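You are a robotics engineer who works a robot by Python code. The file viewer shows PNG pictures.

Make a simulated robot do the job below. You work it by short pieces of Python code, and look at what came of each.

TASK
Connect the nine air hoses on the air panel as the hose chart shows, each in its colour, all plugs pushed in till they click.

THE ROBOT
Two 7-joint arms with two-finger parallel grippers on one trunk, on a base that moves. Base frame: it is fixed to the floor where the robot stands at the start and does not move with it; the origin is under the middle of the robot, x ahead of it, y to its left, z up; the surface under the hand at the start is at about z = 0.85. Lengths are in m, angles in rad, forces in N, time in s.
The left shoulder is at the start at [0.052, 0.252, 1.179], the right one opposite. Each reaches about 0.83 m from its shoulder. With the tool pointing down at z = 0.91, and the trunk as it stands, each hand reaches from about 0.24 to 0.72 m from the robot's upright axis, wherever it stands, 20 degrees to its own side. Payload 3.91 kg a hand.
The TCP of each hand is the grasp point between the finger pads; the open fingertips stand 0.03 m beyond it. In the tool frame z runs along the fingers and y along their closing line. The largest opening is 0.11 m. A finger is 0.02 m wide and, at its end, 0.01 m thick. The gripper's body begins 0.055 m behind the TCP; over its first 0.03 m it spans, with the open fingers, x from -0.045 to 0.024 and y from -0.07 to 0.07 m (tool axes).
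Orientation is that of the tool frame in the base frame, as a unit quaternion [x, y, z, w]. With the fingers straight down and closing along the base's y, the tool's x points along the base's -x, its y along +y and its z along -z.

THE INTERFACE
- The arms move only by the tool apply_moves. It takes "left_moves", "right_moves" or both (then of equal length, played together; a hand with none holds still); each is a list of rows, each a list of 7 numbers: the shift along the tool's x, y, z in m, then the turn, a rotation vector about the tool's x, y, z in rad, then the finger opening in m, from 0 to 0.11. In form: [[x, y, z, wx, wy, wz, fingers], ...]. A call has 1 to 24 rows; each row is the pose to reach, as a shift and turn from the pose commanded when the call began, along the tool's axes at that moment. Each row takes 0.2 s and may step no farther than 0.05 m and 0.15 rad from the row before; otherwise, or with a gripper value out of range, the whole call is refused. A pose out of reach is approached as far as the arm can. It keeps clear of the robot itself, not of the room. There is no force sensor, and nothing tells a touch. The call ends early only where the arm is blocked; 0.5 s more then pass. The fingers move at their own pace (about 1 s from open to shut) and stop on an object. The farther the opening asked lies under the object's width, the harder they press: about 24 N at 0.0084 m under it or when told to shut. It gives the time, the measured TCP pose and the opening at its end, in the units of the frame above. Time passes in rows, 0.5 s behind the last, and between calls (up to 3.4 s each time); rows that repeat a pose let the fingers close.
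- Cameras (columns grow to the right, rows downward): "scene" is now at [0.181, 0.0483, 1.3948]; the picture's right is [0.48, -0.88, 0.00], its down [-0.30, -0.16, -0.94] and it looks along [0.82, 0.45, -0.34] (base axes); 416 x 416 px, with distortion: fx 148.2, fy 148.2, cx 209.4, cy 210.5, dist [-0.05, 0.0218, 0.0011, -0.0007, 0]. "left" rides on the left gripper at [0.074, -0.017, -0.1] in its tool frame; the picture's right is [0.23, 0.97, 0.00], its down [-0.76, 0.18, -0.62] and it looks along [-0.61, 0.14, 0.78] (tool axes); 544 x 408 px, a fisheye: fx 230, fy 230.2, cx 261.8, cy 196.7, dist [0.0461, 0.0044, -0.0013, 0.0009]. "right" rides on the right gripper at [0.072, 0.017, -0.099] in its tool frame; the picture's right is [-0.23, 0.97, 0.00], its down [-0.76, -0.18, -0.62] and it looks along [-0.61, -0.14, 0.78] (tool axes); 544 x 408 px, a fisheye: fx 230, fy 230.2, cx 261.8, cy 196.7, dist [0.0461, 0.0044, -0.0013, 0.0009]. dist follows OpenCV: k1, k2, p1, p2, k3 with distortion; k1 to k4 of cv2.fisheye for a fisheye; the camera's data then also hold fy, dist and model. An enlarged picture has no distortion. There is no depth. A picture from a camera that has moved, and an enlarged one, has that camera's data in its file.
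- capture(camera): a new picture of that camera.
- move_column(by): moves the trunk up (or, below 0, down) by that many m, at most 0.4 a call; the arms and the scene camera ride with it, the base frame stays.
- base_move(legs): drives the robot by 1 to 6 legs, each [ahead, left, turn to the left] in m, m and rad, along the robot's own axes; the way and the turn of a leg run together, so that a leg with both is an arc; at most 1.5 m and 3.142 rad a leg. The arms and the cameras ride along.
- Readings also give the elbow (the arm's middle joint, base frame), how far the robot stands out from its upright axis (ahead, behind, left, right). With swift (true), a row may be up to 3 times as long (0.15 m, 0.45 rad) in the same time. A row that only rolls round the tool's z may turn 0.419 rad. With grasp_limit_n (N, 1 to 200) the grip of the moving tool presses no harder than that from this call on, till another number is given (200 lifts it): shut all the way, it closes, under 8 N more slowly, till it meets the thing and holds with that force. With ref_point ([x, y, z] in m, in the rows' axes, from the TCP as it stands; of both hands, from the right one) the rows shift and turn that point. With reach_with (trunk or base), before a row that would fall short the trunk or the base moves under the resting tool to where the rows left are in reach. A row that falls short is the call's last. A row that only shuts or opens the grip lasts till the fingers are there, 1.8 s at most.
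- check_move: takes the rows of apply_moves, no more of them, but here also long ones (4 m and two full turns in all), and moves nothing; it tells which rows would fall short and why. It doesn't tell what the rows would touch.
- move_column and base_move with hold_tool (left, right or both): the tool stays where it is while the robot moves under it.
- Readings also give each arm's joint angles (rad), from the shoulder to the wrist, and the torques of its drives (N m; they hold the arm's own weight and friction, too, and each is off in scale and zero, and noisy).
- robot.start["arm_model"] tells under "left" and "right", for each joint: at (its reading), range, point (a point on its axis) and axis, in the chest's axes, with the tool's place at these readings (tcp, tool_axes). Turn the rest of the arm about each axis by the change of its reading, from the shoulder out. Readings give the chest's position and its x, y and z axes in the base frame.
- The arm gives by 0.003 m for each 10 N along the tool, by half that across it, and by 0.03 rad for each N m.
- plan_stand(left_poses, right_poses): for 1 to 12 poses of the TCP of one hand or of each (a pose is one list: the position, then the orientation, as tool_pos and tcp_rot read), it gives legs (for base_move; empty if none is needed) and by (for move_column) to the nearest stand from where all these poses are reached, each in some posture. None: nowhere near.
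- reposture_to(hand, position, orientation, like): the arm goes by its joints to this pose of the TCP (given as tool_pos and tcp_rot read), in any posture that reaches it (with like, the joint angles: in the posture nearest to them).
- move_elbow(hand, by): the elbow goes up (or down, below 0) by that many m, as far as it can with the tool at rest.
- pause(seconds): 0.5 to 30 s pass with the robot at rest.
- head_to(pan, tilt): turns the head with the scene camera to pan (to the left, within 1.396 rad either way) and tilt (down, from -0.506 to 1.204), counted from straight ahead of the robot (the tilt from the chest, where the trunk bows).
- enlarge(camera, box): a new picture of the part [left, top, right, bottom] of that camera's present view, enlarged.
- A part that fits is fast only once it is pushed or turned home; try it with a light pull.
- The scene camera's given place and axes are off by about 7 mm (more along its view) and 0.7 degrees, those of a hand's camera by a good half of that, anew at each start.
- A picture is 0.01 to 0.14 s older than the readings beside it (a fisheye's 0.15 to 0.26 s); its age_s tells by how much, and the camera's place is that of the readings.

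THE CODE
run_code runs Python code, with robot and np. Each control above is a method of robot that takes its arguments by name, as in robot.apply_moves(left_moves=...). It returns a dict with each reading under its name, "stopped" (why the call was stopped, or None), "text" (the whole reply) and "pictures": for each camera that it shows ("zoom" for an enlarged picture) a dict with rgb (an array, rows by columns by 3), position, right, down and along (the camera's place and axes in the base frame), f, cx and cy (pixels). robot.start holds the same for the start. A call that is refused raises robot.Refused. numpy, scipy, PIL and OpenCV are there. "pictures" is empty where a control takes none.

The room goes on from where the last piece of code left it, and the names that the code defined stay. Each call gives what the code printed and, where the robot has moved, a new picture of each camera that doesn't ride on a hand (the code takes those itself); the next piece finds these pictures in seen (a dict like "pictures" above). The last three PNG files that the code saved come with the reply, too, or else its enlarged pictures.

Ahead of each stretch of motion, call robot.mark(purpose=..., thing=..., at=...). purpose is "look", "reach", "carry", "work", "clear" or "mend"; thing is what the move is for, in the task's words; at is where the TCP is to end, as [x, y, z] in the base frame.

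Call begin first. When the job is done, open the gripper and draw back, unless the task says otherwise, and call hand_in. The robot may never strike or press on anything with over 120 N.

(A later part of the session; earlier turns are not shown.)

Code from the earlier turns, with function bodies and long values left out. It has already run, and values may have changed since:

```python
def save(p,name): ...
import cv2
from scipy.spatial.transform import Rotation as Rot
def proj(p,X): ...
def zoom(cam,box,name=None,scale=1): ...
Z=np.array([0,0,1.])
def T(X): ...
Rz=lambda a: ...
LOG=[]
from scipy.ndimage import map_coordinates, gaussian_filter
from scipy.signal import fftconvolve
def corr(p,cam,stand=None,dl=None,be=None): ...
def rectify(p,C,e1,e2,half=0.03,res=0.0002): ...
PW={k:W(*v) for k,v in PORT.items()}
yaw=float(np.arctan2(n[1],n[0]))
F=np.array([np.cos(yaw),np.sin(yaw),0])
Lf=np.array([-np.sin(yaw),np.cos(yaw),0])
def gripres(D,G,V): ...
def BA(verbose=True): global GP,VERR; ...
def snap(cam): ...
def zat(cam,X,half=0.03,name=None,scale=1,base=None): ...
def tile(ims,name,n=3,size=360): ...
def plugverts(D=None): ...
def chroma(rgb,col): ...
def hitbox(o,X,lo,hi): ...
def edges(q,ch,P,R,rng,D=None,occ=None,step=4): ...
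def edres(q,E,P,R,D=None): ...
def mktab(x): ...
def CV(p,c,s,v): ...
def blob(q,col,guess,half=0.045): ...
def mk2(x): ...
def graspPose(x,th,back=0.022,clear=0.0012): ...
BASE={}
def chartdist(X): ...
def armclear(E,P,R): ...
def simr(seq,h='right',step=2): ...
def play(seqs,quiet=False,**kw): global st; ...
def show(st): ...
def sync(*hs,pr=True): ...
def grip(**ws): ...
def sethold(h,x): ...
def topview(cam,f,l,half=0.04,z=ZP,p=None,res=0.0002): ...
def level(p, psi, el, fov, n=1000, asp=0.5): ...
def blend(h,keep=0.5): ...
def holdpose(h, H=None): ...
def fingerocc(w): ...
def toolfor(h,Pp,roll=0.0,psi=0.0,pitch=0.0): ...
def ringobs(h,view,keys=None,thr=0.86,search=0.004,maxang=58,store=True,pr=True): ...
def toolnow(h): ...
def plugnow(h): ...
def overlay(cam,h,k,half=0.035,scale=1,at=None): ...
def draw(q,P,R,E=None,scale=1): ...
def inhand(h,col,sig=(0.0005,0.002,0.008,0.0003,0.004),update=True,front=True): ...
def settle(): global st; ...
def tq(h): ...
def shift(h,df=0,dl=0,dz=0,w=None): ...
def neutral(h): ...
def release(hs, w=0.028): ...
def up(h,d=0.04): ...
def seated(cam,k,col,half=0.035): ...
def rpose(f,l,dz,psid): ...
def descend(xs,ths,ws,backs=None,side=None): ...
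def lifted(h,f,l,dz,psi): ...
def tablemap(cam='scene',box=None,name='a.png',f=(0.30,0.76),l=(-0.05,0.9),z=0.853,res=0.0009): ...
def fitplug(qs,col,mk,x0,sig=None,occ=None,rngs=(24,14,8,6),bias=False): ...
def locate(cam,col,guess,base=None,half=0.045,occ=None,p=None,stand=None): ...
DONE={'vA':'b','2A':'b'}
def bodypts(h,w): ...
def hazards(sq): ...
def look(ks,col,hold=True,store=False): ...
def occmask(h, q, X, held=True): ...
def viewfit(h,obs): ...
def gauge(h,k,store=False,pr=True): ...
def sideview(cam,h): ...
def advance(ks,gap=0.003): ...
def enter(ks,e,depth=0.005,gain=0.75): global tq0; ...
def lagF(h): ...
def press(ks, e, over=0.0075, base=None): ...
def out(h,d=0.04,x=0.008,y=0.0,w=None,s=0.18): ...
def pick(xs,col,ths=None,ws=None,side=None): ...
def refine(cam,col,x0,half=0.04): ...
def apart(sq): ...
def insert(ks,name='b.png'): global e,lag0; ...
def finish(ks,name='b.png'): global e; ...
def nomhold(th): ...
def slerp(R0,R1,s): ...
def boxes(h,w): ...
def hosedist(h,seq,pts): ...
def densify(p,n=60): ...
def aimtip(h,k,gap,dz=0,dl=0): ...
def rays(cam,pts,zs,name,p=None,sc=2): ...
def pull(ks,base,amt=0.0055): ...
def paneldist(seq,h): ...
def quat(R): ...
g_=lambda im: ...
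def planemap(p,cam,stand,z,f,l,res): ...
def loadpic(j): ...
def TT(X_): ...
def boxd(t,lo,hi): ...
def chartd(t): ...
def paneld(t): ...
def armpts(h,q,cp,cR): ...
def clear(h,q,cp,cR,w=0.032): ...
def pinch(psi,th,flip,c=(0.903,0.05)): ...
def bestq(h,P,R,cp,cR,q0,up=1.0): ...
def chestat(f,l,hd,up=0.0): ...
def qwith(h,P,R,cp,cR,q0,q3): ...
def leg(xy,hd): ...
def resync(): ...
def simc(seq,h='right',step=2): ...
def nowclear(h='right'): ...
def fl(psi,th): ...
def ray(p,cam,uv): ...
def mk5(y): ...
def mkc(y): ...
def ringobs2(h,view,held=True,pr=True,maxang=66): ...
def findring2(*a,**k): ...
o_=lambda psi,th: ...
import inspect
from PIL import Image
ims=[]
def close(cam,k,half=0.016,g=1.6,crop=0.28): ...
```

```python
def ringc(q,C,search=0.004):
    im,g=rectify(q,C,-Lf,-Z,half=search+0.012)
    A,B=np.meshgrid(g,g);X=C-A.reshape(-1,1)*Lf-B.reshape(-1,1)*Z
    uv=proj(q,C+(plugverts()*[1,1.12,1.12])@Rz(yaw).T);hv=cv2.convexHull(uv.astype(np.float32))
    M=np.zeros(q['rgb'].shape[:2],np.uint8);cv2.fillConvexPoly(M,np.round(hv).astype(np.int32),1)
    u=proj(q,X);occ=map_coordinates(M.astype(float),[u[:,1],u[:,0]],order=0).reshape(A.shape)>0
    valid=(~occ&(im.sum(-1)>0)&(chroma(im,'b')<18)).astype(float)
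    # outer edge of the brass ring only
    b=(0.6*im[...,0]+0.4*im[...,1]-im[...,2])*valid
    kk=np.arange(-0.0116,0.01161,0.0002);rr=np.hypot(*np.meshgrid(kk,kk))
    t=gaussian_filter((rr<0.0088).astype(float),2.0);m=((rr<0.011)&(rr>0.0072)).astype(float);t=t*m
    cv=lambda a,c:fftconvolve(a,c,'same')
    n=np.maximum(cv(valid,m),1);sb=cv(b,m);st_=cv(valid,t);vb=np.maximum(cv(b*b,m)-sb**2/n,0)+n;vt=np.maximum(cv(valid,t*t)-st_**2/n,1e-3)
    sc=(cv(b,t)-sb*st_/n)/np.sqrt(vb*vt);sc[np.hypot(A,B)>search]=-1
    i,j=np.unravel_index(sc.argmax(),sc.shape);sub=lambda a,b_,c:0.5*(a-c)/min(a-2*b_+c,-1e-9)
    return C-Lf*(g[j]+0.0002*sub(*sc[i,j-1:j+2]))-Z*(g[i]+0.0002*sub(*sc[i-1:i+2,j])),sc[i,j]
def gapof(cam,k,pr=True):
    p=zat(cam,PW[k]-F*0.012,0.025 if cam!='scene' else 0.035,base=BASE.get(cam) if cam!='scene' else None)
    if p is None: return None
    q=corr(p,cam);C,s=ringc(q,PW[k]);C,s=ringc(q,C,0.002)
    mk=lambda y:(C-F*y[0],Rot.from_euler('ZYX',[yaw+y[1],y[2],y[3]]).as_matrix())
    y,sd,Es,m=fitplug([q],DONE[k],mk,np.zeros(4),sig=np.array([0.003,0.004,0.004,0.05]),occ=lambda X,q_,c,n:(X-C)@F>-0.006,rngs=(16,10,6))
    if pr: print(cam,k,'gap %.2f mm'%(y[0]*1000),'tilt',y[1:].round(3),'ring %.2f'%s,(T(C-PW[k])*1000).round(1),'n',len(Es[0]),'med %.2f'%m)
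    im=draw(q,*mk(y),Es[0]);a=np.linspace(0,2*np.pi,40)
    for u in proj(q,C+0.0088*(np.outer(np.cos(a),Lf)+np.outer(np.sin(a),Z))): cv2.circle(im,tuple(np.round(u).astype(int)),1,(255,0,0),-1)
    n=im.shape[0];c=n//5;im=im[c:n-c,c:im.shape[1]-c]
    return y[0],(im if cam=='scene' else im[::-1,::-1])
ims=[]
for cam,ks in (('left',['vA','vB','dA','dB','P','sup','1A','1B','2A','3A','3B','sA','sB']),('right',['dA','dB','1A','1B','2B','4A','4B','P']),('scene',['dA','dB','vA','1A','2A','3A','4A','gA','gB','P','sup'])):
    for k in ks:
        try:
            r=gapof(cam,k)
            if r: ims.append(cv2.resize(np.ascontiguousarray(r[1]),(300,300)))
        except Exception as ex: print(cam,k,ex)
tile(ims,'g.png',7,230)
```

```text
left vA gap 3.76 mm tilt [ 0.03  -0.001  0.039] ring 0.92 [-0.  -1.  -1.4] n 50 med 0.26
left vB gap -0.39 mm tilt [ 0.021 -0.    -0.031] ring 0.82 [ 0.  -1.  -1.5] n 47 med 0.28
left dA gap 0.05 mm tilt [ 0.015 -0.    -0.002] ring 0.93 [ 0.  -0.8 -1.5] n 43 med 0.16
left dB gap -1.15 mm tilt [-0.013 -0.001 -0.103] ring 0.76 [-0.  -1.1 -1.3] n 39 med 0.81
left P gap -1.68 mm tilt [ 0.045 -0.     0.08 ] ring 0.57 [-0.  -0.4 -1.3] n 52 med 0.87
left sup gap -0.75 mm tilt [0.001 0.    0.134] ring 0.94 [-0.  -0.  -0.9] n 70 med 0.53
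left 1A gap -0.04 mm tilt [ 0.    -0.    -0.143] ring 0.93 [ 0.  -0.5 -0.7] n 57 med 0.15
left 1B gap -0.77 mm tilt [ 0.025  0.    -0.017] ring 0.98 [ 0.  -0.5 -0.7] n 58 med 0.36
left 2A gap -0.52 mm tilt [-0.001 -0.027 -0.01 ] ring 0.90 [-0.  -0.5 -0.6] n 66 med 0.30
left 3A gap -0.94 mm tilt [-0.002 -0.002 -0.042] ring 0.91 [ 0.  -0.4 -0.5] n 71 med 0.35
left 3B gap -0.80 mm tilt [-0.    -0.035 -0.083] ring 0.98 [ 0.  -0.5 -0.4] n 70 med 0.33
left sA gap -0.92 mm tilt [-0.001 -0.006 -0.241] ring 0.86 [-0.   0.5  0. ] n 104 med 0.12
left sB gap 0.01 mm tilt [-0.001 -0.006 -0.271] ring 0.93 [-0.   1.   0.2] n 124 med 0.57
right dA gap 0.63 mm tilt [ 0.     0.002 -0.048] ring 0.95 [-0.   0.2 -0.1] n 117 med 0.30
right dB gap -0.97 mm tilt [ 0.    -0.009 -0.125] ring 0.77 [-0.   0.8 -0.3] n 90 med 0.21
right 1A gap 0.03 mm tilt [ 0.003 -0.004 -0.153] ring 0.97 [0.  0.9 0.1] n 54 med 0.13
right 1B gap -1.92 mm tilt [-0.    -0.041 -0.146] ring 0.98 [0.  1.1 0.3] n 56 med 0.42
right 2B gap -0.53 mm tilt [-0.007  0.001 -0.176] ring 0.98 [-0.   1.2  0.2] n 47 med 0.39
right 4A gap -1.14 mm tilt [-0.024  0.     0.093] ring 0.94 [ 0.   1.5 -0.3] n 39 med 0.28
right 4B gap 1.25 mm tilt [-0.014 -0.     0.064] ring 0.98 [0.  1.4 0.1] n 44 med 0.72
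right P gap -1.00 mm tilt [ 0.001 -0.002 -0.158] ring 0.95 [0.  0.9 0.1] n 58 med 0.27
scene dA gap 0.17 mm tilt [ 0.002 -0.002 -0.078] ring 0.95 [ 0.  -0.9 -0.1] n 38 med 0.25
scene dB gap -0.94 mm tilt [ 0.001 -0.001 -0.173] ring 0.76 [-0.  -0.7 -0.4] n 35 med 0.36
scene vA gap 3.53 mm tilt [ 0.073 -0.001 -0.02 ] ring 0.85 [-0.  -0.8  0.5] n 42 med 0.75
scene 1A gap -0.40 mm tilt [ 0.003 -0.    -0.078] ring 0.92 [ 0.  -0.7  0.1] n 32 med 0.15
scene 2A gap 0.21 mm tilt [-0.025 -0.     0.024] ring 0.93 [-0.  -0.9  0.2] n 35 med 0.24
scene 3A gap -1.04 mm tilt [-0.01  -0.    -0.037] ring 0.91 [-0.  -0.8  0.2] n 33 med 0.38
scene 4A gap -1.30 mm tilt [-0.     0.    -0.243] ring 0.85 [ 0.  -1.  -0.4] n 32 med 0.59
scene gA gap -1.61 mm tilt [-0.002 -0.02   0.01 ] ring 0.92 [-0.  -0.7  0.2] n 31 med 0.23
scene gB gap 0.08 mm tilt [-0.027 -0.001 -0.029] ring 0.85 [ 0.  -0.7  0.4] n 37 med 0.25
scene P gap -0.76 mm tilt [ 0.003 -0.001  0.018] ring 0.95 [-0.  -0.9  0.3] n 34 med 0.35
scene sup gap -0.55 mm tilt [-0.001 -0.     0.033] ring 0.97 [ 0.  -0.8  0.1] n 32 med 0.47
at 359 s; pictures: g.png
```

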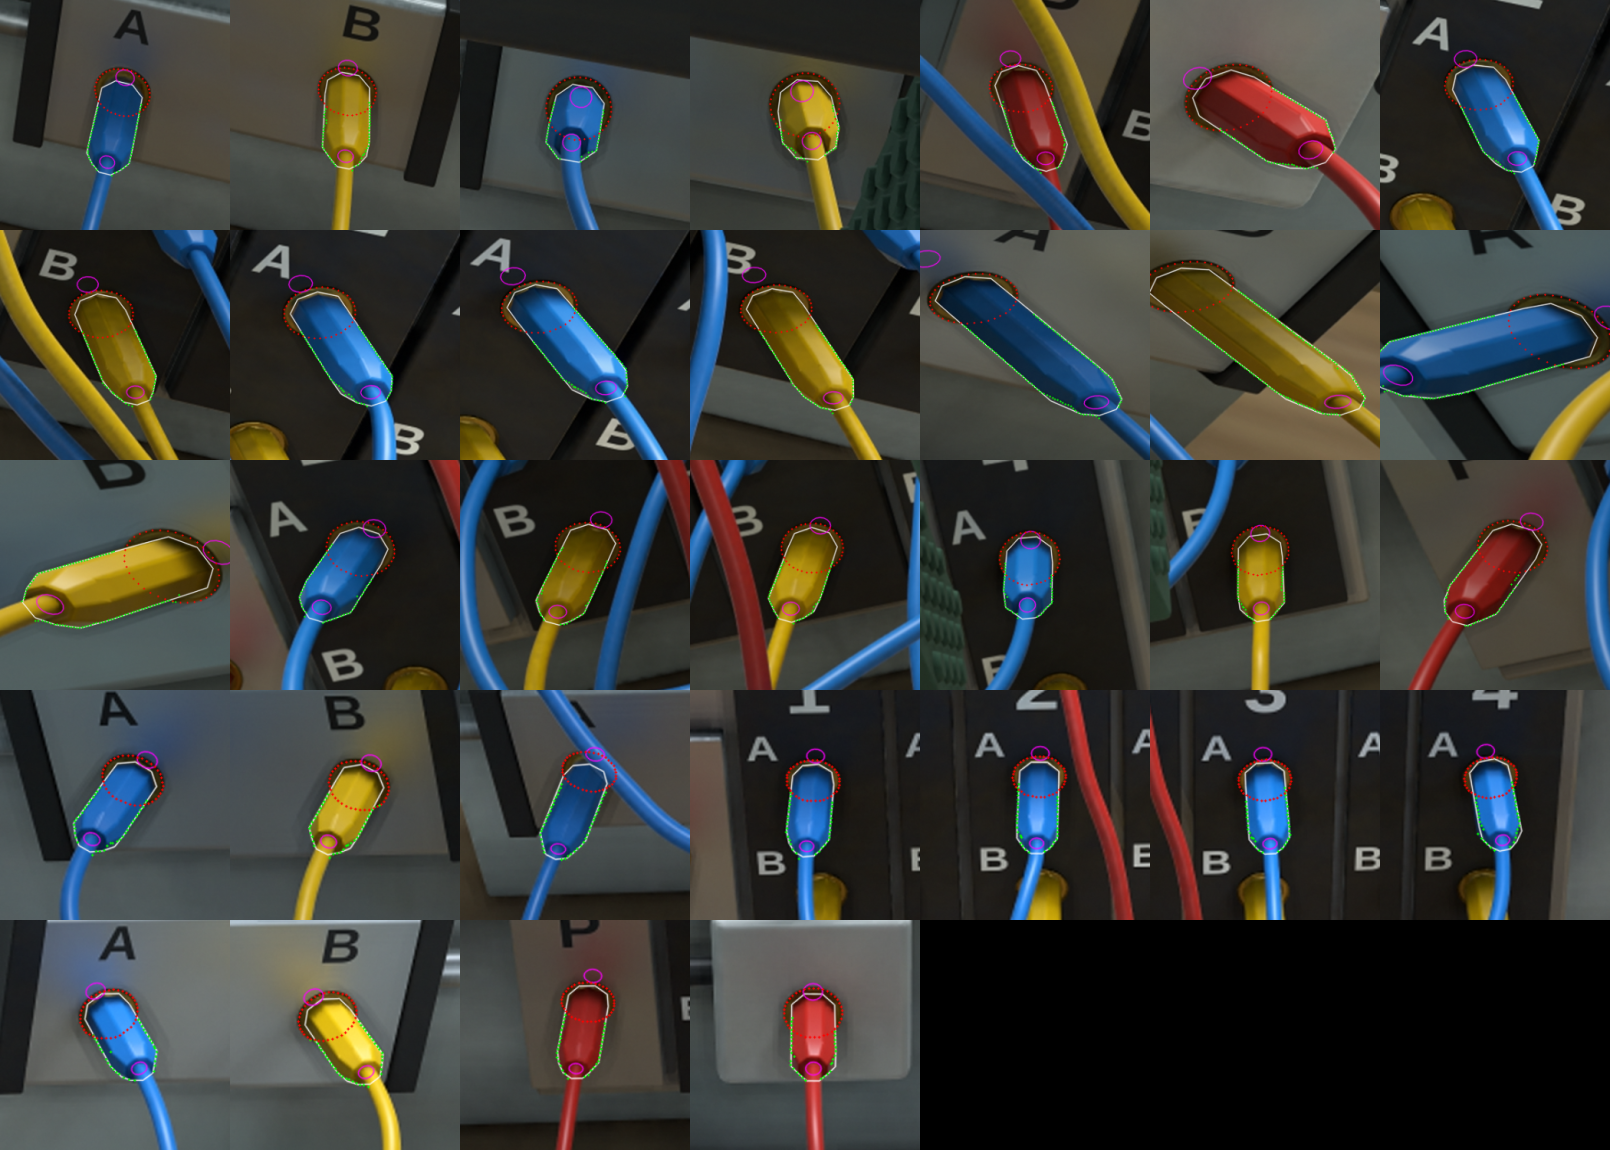

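```python
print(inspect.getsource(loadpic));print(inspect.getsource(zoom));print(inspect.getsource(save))
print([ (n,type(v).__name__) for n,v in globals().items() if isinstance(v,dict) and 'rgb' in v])
print(len(LOG))
import re
for i,t in enumerate(LOG):
    g=lambda n:np.array(eval(re.search(n+r': (\[.*?\]|[-\d.]+)',t).group(1)))
    try: print(i,g('time'),T(g('left_tool_pos')).round(4),g('left_width'),T(g('right_tool_pos')).round(4),g('right_width'))
    except Exception as ex: print(i,ex)
```

```text
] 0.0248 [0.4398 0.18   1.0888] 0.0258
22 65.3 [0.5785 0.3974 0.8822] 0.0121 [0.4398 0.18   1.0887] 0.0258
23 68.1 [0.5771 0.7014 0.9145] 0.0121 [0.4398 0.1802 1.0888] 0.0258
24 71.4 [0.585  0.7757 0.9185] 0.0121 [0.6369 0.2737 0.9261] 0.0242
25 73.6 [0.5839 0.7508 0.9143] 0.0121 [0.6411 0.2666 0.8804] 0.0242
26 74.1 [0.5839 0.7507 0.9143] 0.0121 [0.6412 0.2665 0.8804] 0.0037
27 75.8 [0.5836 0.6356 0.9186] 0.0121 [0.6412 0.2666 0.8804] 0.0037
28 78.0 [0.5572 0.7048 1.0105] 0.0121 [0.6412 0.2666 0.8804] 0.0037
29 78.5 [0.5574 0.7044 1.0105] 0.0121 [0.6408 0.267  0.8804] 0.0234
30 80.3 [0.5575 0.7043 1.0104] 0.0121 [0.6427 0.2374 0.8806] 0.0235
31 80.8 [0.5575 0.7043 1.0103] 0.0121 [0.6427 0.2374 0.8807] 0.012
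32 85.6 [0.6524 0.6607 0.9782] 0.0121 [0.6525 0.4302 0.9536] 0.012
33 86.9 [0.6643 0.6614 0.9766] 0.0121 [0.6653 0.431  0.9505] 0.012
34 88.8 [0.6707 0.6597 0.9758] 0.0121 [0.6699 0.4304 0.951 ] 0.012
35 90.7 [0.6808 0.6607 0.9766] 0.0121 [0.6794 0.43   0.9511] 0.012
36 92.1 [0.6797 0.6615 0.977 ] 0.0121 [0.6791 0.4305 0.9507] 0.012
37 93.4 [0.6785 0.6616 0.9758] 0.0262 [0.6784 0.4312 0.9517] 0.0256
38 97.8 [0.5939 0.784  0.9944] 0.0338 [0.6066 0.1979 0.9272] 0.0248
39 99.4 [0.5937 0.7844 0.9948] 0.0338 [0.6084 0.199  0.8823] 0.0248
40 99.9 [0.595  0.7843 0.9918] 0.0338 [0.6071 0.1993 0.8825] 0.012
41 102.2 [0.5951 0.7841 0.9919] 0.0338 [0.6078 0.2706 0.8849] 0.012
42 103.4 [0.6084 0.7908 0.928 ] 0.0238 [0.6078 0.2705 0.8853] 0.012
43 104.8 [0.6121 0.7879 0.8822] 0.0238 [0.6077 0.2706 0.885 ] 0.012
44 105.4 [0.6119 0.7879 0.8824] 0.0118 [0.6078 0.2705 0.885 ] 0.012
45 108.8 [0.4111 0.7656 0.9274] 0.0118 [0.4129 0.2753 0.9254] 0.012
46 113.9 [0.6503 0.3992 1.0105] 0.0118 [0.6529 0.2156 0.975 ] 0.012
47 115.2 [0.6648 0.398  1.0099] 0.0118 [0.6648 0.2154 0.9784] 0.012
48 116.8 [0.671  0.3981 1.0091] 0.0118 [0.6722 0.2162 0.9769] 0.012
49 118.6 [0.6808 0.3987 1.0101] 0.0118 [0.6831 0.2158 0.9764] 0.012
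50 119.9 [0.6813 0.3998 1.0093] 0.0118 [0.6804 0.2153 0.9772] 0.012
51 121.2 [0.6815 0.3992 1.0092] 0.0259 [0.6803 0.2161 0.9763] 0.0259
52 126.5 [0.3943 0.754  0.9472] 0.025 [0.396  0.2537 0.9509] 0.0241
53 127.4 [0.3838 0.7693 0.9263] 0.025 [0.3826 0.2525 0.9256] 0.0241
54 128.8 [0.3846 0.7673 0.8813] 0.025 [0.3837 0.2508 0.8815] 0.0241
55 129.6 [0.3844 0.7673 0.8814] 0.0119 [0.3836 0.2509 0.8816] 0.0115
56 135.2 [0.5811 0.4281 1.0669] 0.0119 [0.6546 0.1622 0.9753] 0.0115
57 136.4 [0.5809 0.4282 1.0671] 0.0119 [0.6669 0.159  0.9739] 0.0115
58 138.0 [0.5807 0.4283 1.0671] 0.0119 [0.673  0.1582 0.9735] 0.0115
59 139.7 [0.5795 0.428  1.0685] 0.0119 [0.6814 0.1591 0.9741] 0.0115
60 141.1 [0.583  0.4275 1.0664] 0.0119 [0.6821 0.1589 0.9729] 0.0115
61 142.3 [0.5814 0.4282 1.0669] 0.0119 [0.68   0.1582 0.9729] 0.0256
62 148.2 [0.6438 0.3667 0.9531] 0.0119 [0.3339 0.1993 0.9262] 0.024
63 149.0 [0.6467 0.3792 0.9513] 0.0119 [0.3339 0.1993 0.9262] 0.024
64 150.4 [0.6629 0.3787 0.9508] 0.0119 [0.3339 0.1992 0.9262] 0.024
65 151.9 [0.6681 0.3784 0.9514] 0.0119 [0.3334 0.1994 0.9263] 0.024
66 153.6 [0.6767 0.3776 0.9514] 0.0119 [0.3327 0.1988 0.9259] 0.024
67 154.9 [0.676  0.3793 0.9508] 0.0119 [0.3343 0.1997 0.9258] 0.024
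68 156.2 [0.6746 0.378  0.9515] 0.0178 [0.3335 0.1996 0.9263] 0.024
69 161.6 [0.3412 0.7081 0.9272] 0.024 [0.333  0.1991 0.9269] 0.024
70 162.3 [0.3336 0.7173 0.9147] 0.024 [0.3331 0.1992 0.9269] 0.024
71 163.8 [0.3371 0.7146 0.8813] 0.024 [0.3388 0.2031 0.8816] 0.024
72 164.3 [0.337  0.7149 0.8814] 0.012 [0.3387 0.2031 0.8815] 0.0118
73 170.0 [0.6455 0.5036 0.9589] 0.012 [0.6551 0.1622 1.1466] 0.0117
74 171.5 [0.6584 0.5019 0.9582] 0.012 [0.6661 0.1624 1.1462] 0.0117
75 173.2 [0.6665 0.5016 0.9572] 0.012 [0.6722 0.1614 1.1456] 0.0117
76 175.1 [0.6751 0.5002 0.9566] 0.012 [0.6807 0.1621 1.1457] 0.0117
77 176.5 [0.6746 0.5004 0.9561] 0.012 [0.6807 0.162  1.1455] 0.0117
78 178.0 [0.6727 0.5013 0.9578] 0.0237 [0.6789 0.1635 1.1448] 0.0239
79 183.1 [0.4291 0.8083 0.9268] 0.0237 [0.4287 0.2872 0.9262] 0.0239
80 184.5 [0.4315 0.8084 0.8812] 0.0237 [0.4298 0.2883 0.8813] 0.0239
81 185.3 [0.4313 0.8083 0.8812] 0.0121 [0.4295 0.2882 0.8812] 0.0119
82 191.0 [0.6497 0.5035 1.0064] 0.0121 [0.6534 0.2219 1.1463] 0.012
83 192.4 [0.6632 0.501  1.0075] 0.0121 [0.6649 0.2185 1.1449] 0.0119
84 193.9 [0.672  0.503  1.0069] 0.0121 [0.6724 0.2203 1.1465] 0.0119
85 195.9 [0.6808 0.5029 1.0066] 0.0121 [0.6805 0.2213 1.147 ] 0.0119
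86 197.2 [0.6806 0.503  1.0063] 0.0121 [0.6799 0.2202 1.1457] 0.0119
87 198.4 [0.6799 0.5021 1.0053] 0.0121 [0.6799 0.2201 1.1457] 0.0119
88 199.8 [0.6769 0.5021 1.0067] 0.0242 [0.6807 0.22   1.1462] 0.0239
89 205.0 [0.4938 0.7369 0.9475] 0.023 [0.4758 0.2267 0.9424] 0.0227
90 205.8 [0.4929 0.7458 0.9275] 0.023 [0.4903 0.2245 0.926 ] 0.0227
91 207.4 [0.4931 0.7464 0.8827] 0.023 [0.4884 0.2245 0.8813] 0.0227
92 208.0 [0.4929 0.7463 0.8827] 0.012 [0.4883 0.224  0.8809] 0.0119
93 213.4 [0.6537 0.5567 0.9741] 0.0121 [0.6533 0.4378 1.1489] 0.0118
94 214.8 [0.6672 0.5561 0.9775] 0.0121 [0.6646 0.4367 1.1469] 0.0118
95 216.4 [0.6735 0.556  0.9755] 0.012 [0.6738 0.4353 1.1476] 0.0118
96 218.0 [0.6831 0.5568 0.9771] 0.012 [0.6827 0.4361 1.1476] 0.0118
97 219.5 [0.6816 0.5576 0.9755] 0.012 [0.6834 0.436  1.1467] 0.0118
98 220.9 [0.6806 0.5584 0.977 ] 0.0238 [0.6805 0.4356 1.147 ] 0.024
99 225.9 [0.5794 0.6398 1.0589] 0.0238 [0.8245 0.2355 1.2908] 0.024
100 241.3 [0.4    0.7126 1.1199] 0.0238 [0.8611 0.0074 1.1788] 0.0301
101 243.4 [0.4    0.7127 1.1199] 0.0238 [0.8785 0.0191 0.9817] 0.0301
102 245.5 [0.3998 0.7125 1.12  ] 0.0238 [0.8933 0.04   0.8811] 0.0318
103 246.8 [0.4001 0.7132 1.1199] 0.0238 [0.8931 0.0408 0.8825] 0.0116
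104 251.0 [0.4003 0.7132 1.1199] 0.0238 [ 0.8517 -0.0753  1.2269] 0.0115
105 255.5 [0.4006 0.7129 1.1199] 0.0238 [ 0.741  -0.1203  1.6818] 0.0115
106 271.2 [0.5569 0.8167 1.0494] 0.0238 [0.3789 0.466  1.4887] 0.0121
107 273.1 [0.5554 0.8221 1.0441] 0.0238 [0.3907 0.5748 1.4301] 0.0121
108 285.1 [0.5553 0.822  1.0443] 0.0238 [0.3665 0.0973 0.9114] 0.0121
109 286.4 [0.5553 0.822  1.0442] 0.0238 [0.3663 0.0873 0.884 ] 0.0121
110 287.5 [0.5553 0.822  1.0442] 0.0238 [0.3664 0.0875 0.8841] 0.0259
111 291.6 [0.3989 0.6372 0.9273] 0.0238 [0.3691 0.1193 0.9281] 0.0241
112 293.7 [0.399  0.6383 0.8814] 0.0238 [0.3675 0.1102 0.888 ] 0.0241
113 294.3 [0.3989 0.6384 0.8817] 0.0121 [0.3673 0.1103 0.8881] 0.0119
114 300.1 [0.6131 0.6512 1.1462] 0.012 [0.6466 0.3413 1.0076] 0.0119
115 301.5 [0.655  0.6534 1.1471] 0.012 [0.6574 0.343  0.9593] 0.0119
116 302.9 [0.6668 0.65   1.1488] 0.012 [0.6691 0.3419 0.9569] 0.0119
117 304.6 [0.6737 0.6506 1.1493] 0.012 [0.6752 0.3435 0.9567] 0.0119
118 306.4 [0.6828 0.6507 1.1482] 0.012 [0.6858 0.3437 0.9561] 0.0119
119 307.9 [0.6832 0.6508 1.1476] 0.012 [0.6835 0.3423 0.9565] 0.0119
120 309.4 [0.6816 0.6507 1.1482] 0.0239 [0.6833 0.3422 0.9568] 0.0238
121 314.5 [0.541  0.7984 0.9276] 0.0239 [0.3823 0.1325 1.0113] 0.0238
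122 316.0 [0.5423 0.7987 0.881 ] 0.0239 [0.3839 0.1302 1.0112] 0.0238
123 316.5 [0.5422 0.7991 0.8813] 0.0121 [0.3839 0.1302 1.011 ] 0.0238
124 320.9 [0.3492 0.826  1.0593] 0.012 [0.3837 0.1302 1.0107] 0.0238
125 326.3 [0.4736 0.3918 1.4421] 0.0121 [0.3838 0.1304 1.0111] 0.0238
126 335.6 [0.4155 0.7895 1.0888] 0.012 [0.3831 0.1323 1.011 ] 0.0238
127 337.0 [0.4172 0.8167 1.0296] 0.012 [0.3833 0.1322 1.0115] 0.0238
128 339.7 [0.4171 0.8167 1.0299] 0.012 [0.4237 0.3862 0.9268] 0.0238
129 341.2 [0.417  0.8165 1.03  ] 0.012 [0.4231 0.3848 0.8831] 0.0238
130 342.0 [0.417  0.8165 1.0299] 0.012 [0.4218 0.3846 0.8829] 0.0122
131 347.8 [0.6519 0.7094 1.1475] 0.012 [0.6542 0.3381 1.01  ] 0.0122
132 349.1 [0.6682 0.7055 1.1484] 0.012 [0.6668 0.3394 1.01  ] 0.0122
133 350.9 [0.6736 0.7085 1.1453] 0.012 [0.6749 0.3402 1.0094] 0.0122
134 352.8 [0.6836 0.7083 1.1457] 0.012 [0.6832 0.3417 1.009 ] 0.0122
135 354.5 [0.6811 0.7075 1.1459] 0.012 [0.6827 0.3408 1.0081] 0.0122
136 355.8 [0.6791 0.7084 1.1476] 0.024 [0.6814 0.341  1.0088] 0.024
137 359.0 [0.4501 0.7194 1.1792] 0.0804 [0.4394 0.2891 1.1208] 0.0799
at 359 s; pictures: none, as the robot has not moved
```

```python
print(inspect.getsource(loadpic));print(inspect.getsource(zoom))
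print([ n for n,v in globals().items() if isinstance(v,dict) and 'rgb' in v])
for i,t in enumerate(LOG[:24]):
    g=lambda n:np.array(eval(re.search(n+r': (\[.*?\]|[-\d.]+)',t).group(1)))
    try: print(i,g('time'),T(g('left_tool_pos')).round(4),g('left_width'),T(g('right_tool_pos')).round(4),g('right_width'))
    except Exception as ex: print(i,ex)
print(robot.capture(camera='left')['text'])
```

```text
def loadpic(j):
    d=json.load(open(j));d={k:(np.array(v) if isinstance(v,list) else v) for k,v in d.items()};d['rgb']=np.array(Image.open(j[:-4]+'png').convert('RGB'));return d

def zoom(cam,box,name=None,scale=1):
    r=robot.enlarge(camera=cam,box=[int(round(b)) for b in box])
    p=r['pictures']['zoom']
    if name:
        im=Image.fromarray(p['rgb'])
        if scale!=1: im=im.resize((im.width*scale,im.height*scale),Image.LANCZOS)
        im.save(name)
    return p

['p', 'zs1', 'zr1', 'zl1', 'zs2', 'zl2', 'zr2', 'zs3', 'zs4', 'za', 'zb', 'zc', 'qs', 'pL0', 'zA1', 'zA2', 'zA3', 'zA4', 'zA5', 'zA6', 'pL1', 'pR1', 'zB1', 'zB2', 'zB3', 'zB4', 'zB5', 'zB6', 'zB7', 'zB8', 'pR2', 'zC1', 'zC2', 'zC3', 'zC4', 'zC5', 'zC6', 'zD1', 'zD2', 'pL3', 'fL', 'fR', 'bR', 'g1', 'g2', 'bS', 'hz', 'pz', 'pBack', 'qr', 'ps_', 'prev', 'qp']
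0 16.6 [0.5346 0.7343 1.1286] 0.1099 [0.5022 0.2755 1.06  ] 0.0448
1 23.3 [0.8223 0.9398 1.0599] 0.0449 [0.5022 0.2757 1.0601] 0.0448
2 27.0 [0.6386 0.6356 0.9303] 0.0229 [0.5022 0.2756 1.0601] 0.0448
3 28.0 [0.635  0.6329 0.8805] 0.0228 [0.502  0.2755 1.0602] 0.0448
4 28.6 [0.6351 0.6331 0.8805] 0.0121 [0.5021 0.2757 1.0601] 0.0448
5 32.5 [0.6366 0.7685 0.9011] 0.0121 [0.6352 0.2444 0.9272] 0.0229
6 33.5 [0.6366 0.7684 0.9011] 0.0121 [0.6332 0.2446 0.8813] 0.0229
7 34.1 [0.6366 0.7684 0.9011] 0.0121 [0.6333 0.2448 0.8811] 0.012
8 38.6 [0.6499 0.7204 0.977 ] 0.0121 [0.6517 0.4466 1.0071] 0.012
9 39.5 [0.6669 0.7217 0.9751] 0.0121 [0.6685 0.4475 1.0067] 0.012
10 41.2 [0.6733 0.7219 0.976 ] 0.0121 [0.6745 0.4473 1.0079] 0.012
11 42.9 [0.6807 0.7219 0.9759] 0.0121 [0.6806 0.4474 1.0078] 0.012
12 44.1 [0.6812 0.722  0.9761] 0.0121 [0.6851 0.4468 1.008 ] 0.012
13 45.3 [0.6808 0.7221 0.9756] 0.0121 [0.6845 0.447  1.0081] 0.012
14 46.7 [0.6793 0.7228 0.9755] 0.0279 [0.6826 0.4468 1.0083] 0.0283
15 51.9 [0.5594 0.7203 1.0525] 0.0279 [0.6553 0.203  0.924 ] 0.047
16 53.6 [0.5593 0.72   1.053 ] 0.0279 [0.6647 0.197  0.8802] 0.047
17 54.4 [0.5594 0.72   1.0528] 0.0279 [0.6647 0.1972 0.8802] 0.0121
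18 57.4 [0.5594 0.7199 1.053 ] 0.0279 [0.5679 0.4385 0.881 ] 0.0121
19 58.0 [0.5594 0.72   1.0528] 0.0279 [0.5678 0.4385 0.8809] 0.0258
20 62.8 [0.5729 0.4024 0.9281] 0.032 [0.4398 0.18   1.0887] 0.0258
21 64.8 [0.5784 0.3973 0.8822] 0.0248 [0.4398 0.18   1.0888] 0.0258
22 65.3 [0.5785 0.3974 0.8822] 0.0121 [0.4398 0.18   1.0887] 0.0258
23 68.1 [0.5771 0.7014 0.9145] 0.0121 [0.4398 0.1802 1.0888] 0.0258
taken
at 359 s; pictures: none, as the robot has not moved
```

```python
import glob,json,os
fz=sorted(glob.glob('pics/*_zoom.json'),key=lambda s:int(re.search(r'(\d+)_',s).group(1)))
print(len(fz),json.load(open(fz[300])))
def hits(k):
    o=[]
    for j in fz:
        d=json.load(open(j));d={a:(np.array(v) if isinstance(v,list) else v) for a,v in d.items()}
        v=PW[k]-d['position'];z=v@d['along']
        if z<0.03: continue
        uv=proj(d,PW[k]);s=d['f']/z/1000
        if 60<uv[0]<2*d['cx']-60 and 60<uv[1]<2*d['cy']-60 and s>3.0 or (z>0 and s>3.0 and 40<uv[0]<500 and 40<uv[1]<500): o.append((int(re.search(r'(\d+)_',j).group(1)),T(d['position']).round(3).tolist(),round(s,1),uv.round().tolist()))
    return o
HV=hits('vA');H2=hits('2A')
for o in HV: print('vA',o)
for o in H2[:120]: print('2A',o)
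```

```text
, [206.0, 173.0])
2A (98, [0.389, 0.294, 1.108], np.float64(3.5), [1485.0, 1202.0])
2A (164, [0.539, 0.464, 1.058], np.float64(10.9), [297.0, 290.0])
2A (165, [0.539, 0.464, 1.058], np.float64(10.9), [351.0, 715.0])
2A (166, [0.539, 0.464, 1.058], np.float64(10.9), [802.0, 200.0])
2A (167, [0.539, 0.464, 1.058], np.float64(10.9), [817.0, 620.0])
2A (168, [0.539, 0.464, 1.058], np.float64(10.9), [1274.0, 113.0])
2A (169, [0.539, 0.464, 1.058], np.float64(10.9), [1249.0, 531.0])
2A (170, [0.539, 0.464, 1.058], np.float64(10.9), [2286.0, 174.0])
2A (171, [0.539, 0.464, 1.058], np.float64(10.9), [2692.0, 95.0])
2A (173, [0.539, 0.464, 1.058], np.float64(10.4), [317.0, 355.0])
2A (185, [0.539, 0.464, 1.058], np.float64(10.9), [293.0, 285.0])
2A (186, [0.539, 0.464, 1.058], np.float64(10.9), [346.0, 715.0])
2A (187, [0.539, 0.464, 1.058], np.float64(10.9), [802.0, 195.0])
2A (188, [0.539, 0.464, 1.058], np.float64(10.9), [812.0, 620.0])
2A (189, [0.539, 0.464, 1.058], np.float64(10.9), [1274.0, 108.0])
2A (190, [0.539, 0.464, 1.058], np.float64(10.9), [1249.0, 531.0])
2A (191, [0.539, 0.464, 1.058], np.float64(10.9), [2279.0, 174.0])
2A (192, [0.539, 0.464, 1.058], np.float64(10.9), [2692.0, 89.0])
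2A (197, [0.539, 0.464, 1.058], np.float64(7.7), [347.0, 439.0])
2A (209, [0.557, 0.465, 1.058], np.float64(11.9), [291.0, 283.0])
2A (210, [0.557, 0.465, 1.058], np.float64(11.9), [350.0, 737.0])
2A (211, [0.557, 0.465, 1.058], np.float64(11.9), [839.0, 182.0])
2A (212, [0.557, 0.465, 1.058], np.float64(11.9), [849.0, 635.0])
2A (213, [0.557, 0.465, 1.058], np.float64(11.9), [1349.0, 87.0])
2A (214, [0.557, 0.465, 1.058], np.float64(11.9), [1305.0, 530.0])
2A (215, [0.557, 0.465, 1.058], np.float64(11.9), [2410.0, 147.0])
2A (219, [0.557, 0.465, 1.058], np.float64(10.9), [306.0, 322.0])
2A (231, [0.557, 0.465, 1.058], np.float64(11.9), [291.0, 283.0])
2A (232, [0.557, 0.465, 1.058], np.float64(11.9), [350.0, 737.0])
2A (233, [0.557, 0.465, 1.058], np.float64(11.9), [839.0, 182.0])
2A (234, [0.557, 0.465, 1.058], np.float64(11.9), [849.0, 635.0])
2A (235, [0.557, 0.465, 1.058], np.float64(11.9), [1349.0, 87.0])
2A (236, [0.557, 0.465, 1.058], np.float64(11.9), [1305.0, 530.0])
2A (237, [0.557, 0.465, 1.058], np.float64(11.9), [2410.0, 147.0])
2A (251, [0.557, 0.465, 1.058], np.float64(11.8), [292.0, 285.0])
2A (252, [0.557, 0.465, 1.058], np.float64(11.8), [346.0, 740.0])
2A (253, [0.557, 0.465, 1.058], np.float64(11.8), [840.0, 184.0])
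2A (254, [0.557, 0.465, 1.058], np.float64(11.8), [844.0, 632.0])
2A (255, [0.557, 0.465, 1.058], np.float64(11.8), [1350.0, 89.0])
2A (256, [0.557, 0.465, 1.058], np.float64(11.8), [1306.0, 536.0])
2A (257, [0.557, 0.465, 1.058], np.float64(11.8), [2402.0, 144.0])
2A (261, [0.557, 0.465, 1.058], np.float64(11.0), [298.0, 316.0])
2A (275, [0.564, 0.464, 1.058], np.float64(12.3), [292.0, 280.0])
2A (276, [0.564, 0.464, 1.058], np.float64(12.3), [347.0, 750.0])
2A (277, [0.564, 0.464, 1.058], np.float64(12.3), [860.0, 180.0])
2A (278, [0.564, 0.464, 1.058], np.float64(12.3), [861.0, 638.0])
2A (279, [0.564, 0.464, 1.058], np.float64(12.3), [1382.0, 80.0])
2A (280, [0.564, 0.464, 1.058], np.float64(12.3), [1335.0, 534.0])
2A (281, [0.564, 0.464, 1.058], np.float64(12.3), [2462.0, 137.0])
2A (284, [0.564, 0.464, 1.058], np.float64(11.1), [297.0, 306.0])
2A (297, [0.569, 0.464, 1.059], np.float64(12.6), [287.0, 284.0])
2A (298, [0.569, 0.464, 1.059], np.float64(12.6), [346.0, 751.0])
2A (299, [0.569, 0.464, 1.059], np.float64(12.6), [875.0, 175.0])
2A (300, [0.569, 0.464, 1.059], np.float64(12.6), [867.0, 640.0])
2A (301, [0.569, 0.464, 1.059], np.float64(12.6), [1400.0, 73.0])
2A (302, [0.569, 0.464, 1.059], np.float64(12.6), [1349.0, 537.0])
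2A (303, [0.569, 0.464, 1.059], np.float64(12.6), [2487.0, 133.0])
2A (306, [0.569, 0.464, 1.059], np.float64(11.3), [289.0, 289.0])
2A (319, [0.574, 0.464, 1.06], np.float64(13.0), [290.0, 285.0])
2A (320, [0.574, 0.464, 1.06], np.float64(13.0), [346.0, 754.0])
2A (321, [0.574, 0.464, 1.06], np.float64(13.0), [885.0, 172.0])
2A (322, [0.574, 0.464, 1.06], np.float64(13.0), [878.0, 639.0])
2A (323, [0.574, 0.464, 1.06], np.float64(13.0), [1425.0, 66.0])
2A (324, [0.574, 0.464, 1.06], np.float64(13.0), [1369.0, 533.0])
2A (325, [0.574, 0.464, 1.06], np.float64(13.0), [2526.0, 125.0])
2A (328, [0.574, 0.464, 1.06], np.float64(11.5), [287.0, 281.0])
2A (341, [0.573, 0.463, 1.058], np.float64(13.0), [293.0, 280.0])
2A (342, [0.573, 0.463, 1.058], np.float64(13.0), [354.0, 761.0])
2A (343, [0.573, 0.463, 1.058], np.float64(13.0), [887.0, 168.0])
2A (344, [0.573, 0.463, 1.058], np.float64(13.0), [891.0, 641.0])
2A (345, [0.573, 0.463, 1.058], np.float64(13.0), [1433.0, 62.0])
2A (346, [0.573, 0.463, 1.058], np.float64(13.0), [1383.0, 531.0])
2A (347, [0.573, 0.463, 1.058], np.float64(13.0), [2561.0, 112.0])
2A (350, [0.573, 0.463, 1.058], np.float64(11.5), [286.0, 278.0])
2A (373, [0.257, 0.429, 1.39], np.float64(3.8), [197.0, 177.0])
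2A (480, [0.536, 0.642, 1.025], np.float64(9.5), [236.0, 352.0])
2A (502, [0.536, 0.642, 1.025], np.float64(9.6), [180.0, 859.0])
2A (644, [0.536, 0.389, 1.061], np.float64(10.4), [1293.0, 695.0])
2A (645, [0.536, 0.389, 1.061], np.float64(10.4), [1092.0, 1091.0])
2A (646, [0.536, 0.389, 1.061], np.float64(10.4), [2534.0, 1474.0])
2A (647, [0.536, 0.389, 1.061], np.float64(9.0), [2770.0, 1519.0])
2A (664, [0.551, 0.39, 1.061], np.float64(11.2), [1369.0, 729.0])
2A (665, [0.551, 0.39, 1.061], np.float64(11.2), [1160.0, 1145.0])
2A (666, [0.551, 0.39, 1.061], np.float64(10.3), [2495.0, 1459.0])
2A (667, [0.551, 0.39, 1.061], np.float64(8.4), [2614.0, 1443.0])
2A (683, [0.558, 0.39, 1.061], np.float64(11.7), [1410.0, 755.0])
2A (684, [0.558, 0.39, 1.061], np.float64(11.7), [1186.0, 1174.0])
2A (685, [0.558, 0.39, 1.061], np.float64(9.9), [2422.0, 1426.0])
2A (686, [0.558, 0.39, 1.061], np.float64(8.3), [2586.0, 1433.0])
2A (701, [0.57, 0.391, 1.063], np.float64(12.3), [1485.0, 783.0])
2A (702, [0.57, 0.391, 1.063], np.float64(12.3), [1245.0, 1214.0])
2A (703, [0.57, 0.391, 1.063], np.float64(9.8), [2406.0, 1407.0])
2A (719, [0.568, 0.391, 1.061], np.float64(12.3), [1478.0, 785.0])
2A (720, [0.568, 0.391, 1.061], np.float64(12.3), [1240.0, 1221.0])
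2A (721, [0.568, 0.391, 1.061], np.float64(9.9), [2408.0, 1422.0])
2A (834, [0.527, 0.343, 0.964], np.float64(10.1), [1443.0, 175.0])
2A (860, [0.542, 0.342, 0.966], np.float64(10.9), [1546.0, 276.0])
2A (867, [0.547, 0.344, 0.966], np.float64(11.2), [1583.0, 275.0])
2A (874, [0.558, 0.343, 0.968], np.float64(11.8), [1664.0, 274.0])
2A (912, [0.257, 0.429, 1.39], np.float64(3.8), [197.0, 176.0])
2A (941, [0.523, 0.489, 0.985], np.float64(10.4), [1387.0, 702.0])
2A (942, [0.523, 0.489, 0.985], np.float64(11.1), [1185.0, 1237.0])
2A (966, [0.538, 0.488, 0.986], np.float64(10.2), [1375.0, 697.0])
2A (967, [0.538, 0.488, 0.986], np.float64(10.6), [1150.0, 1198.0])
2A (977, [0.544, 0.486, 0.984], np.float64(10.0), [1362.0, 690.0])
2A (978, [0.544, 0.486, 0.984], np.float64(10.7), [1167.0, 1206.0])
2A (988, [0.553, 0.486, 0.985], np.float64(9.5), [1317.0, 672.0])
2A (989, [0.553, 0.486, 0.985], np.float64(10.5), [1145.0, 1183.0])
2A (1000, [0.553, 0.487, 0.983], np.float64(9.5), [1312.0, 675.0])
2A (1001, [0.553, 0.487, 0.983], np.float64(10.5), [1142.0, 1190.0])
2A (1036, [0.534, 0.493, 1.052], np.float64(10.8), [1374.0, 764.0])
2A (1037, [0.534, 0.493, 1.052], np.float64(11.0), [1076.0, 1162.0])
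2A (1052, [0.547, 0.492, 1.052], np.float64(10.7), [1361.0, 754.0])
2A (1053, [0.547, 0.492, 1.052], np.float64(11.8), [1132.0, 1216.0])
2A (1063, [0.555, 0.493, 1.052], np.float64(10.3), [1330.0, 745.0])
2A (1064, [0.555, 0.493, 1.052], np.float64(11.8), [1136.0, 1220.0])
2A (1074, [0.566, 0.492, 1.052], np.float64(10.1), [1317.0, 734.0])
2A (1075, [0.566, 0.492, 1.052], np.float64(12.1), [1143.0, 1222.0])
2A (1085, [0.565, 0.492, 1.052], np.float64(9.8), [1287.0, 728.0])
2A (1086, [0.565, 0.492, 1.052], np.float64(12.0), [1143.0, 1227.0])
at 359 s; pictures: none, as the robot has not moved
```

```python
def hist(k):
    ims=[];last=None
    for j in fz:
        n=int(re.search(r'(\d+)_',j).group(1))
        if n<280: continue
        d=json.load(open(j));d={a:(np.array(v) if isinstance(v,list) else v) for a,v in d.items()}
        z=(PW[k]-d['position'])@d['along']
        if z<0.03: continue
        uv=proj(d,PW[k]-F*0.008);s=d['f']/z/1000
        if s<1.2: continue
        Wd,H=Image.open(j[:-4]+'png').size
        if not(15<uv[0]<Wd-15 and 15<uv[1]<H-15): continue
        key=tuple(np.round(d['position'],3))
        if last is not None and last[0]==key:
            if s<=last[1]: continue
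            ims.pop()
        last=(key,s)
        im=np.array(Image.open(j[:-4]+'png').convert('RGB'));r=s*24
        M=np.array([[300/(2*r),0,150-uv[0]*300/(2*r)],[0,300/(2*r),150-uv[1]*300/(2*r)]])
        c=cv2.warpAffine(im,M,(300,300),flags=cv2.INTER_CUBIC)
        if d['down'][2]>0: c=c[::-1,::-1]
        c=np.ascontiguousarray(np.clip(c*1.4,0,255).astype(np.uint8));cv2.putText(c,'%s %d F%.3f'%(k,n,T(d['position'])[0]),(4,20),0,0.6,(255,255,255),2);ims.append(c)
    return ims
a=hist('vA');b=hist('2A');print(len(a),len(b))
tile(a,'hv.png',5,320);tile(b,'h2.png',5,320)
```

```text
20 16
at 359 s; pictures: hv.png, h2.png
```

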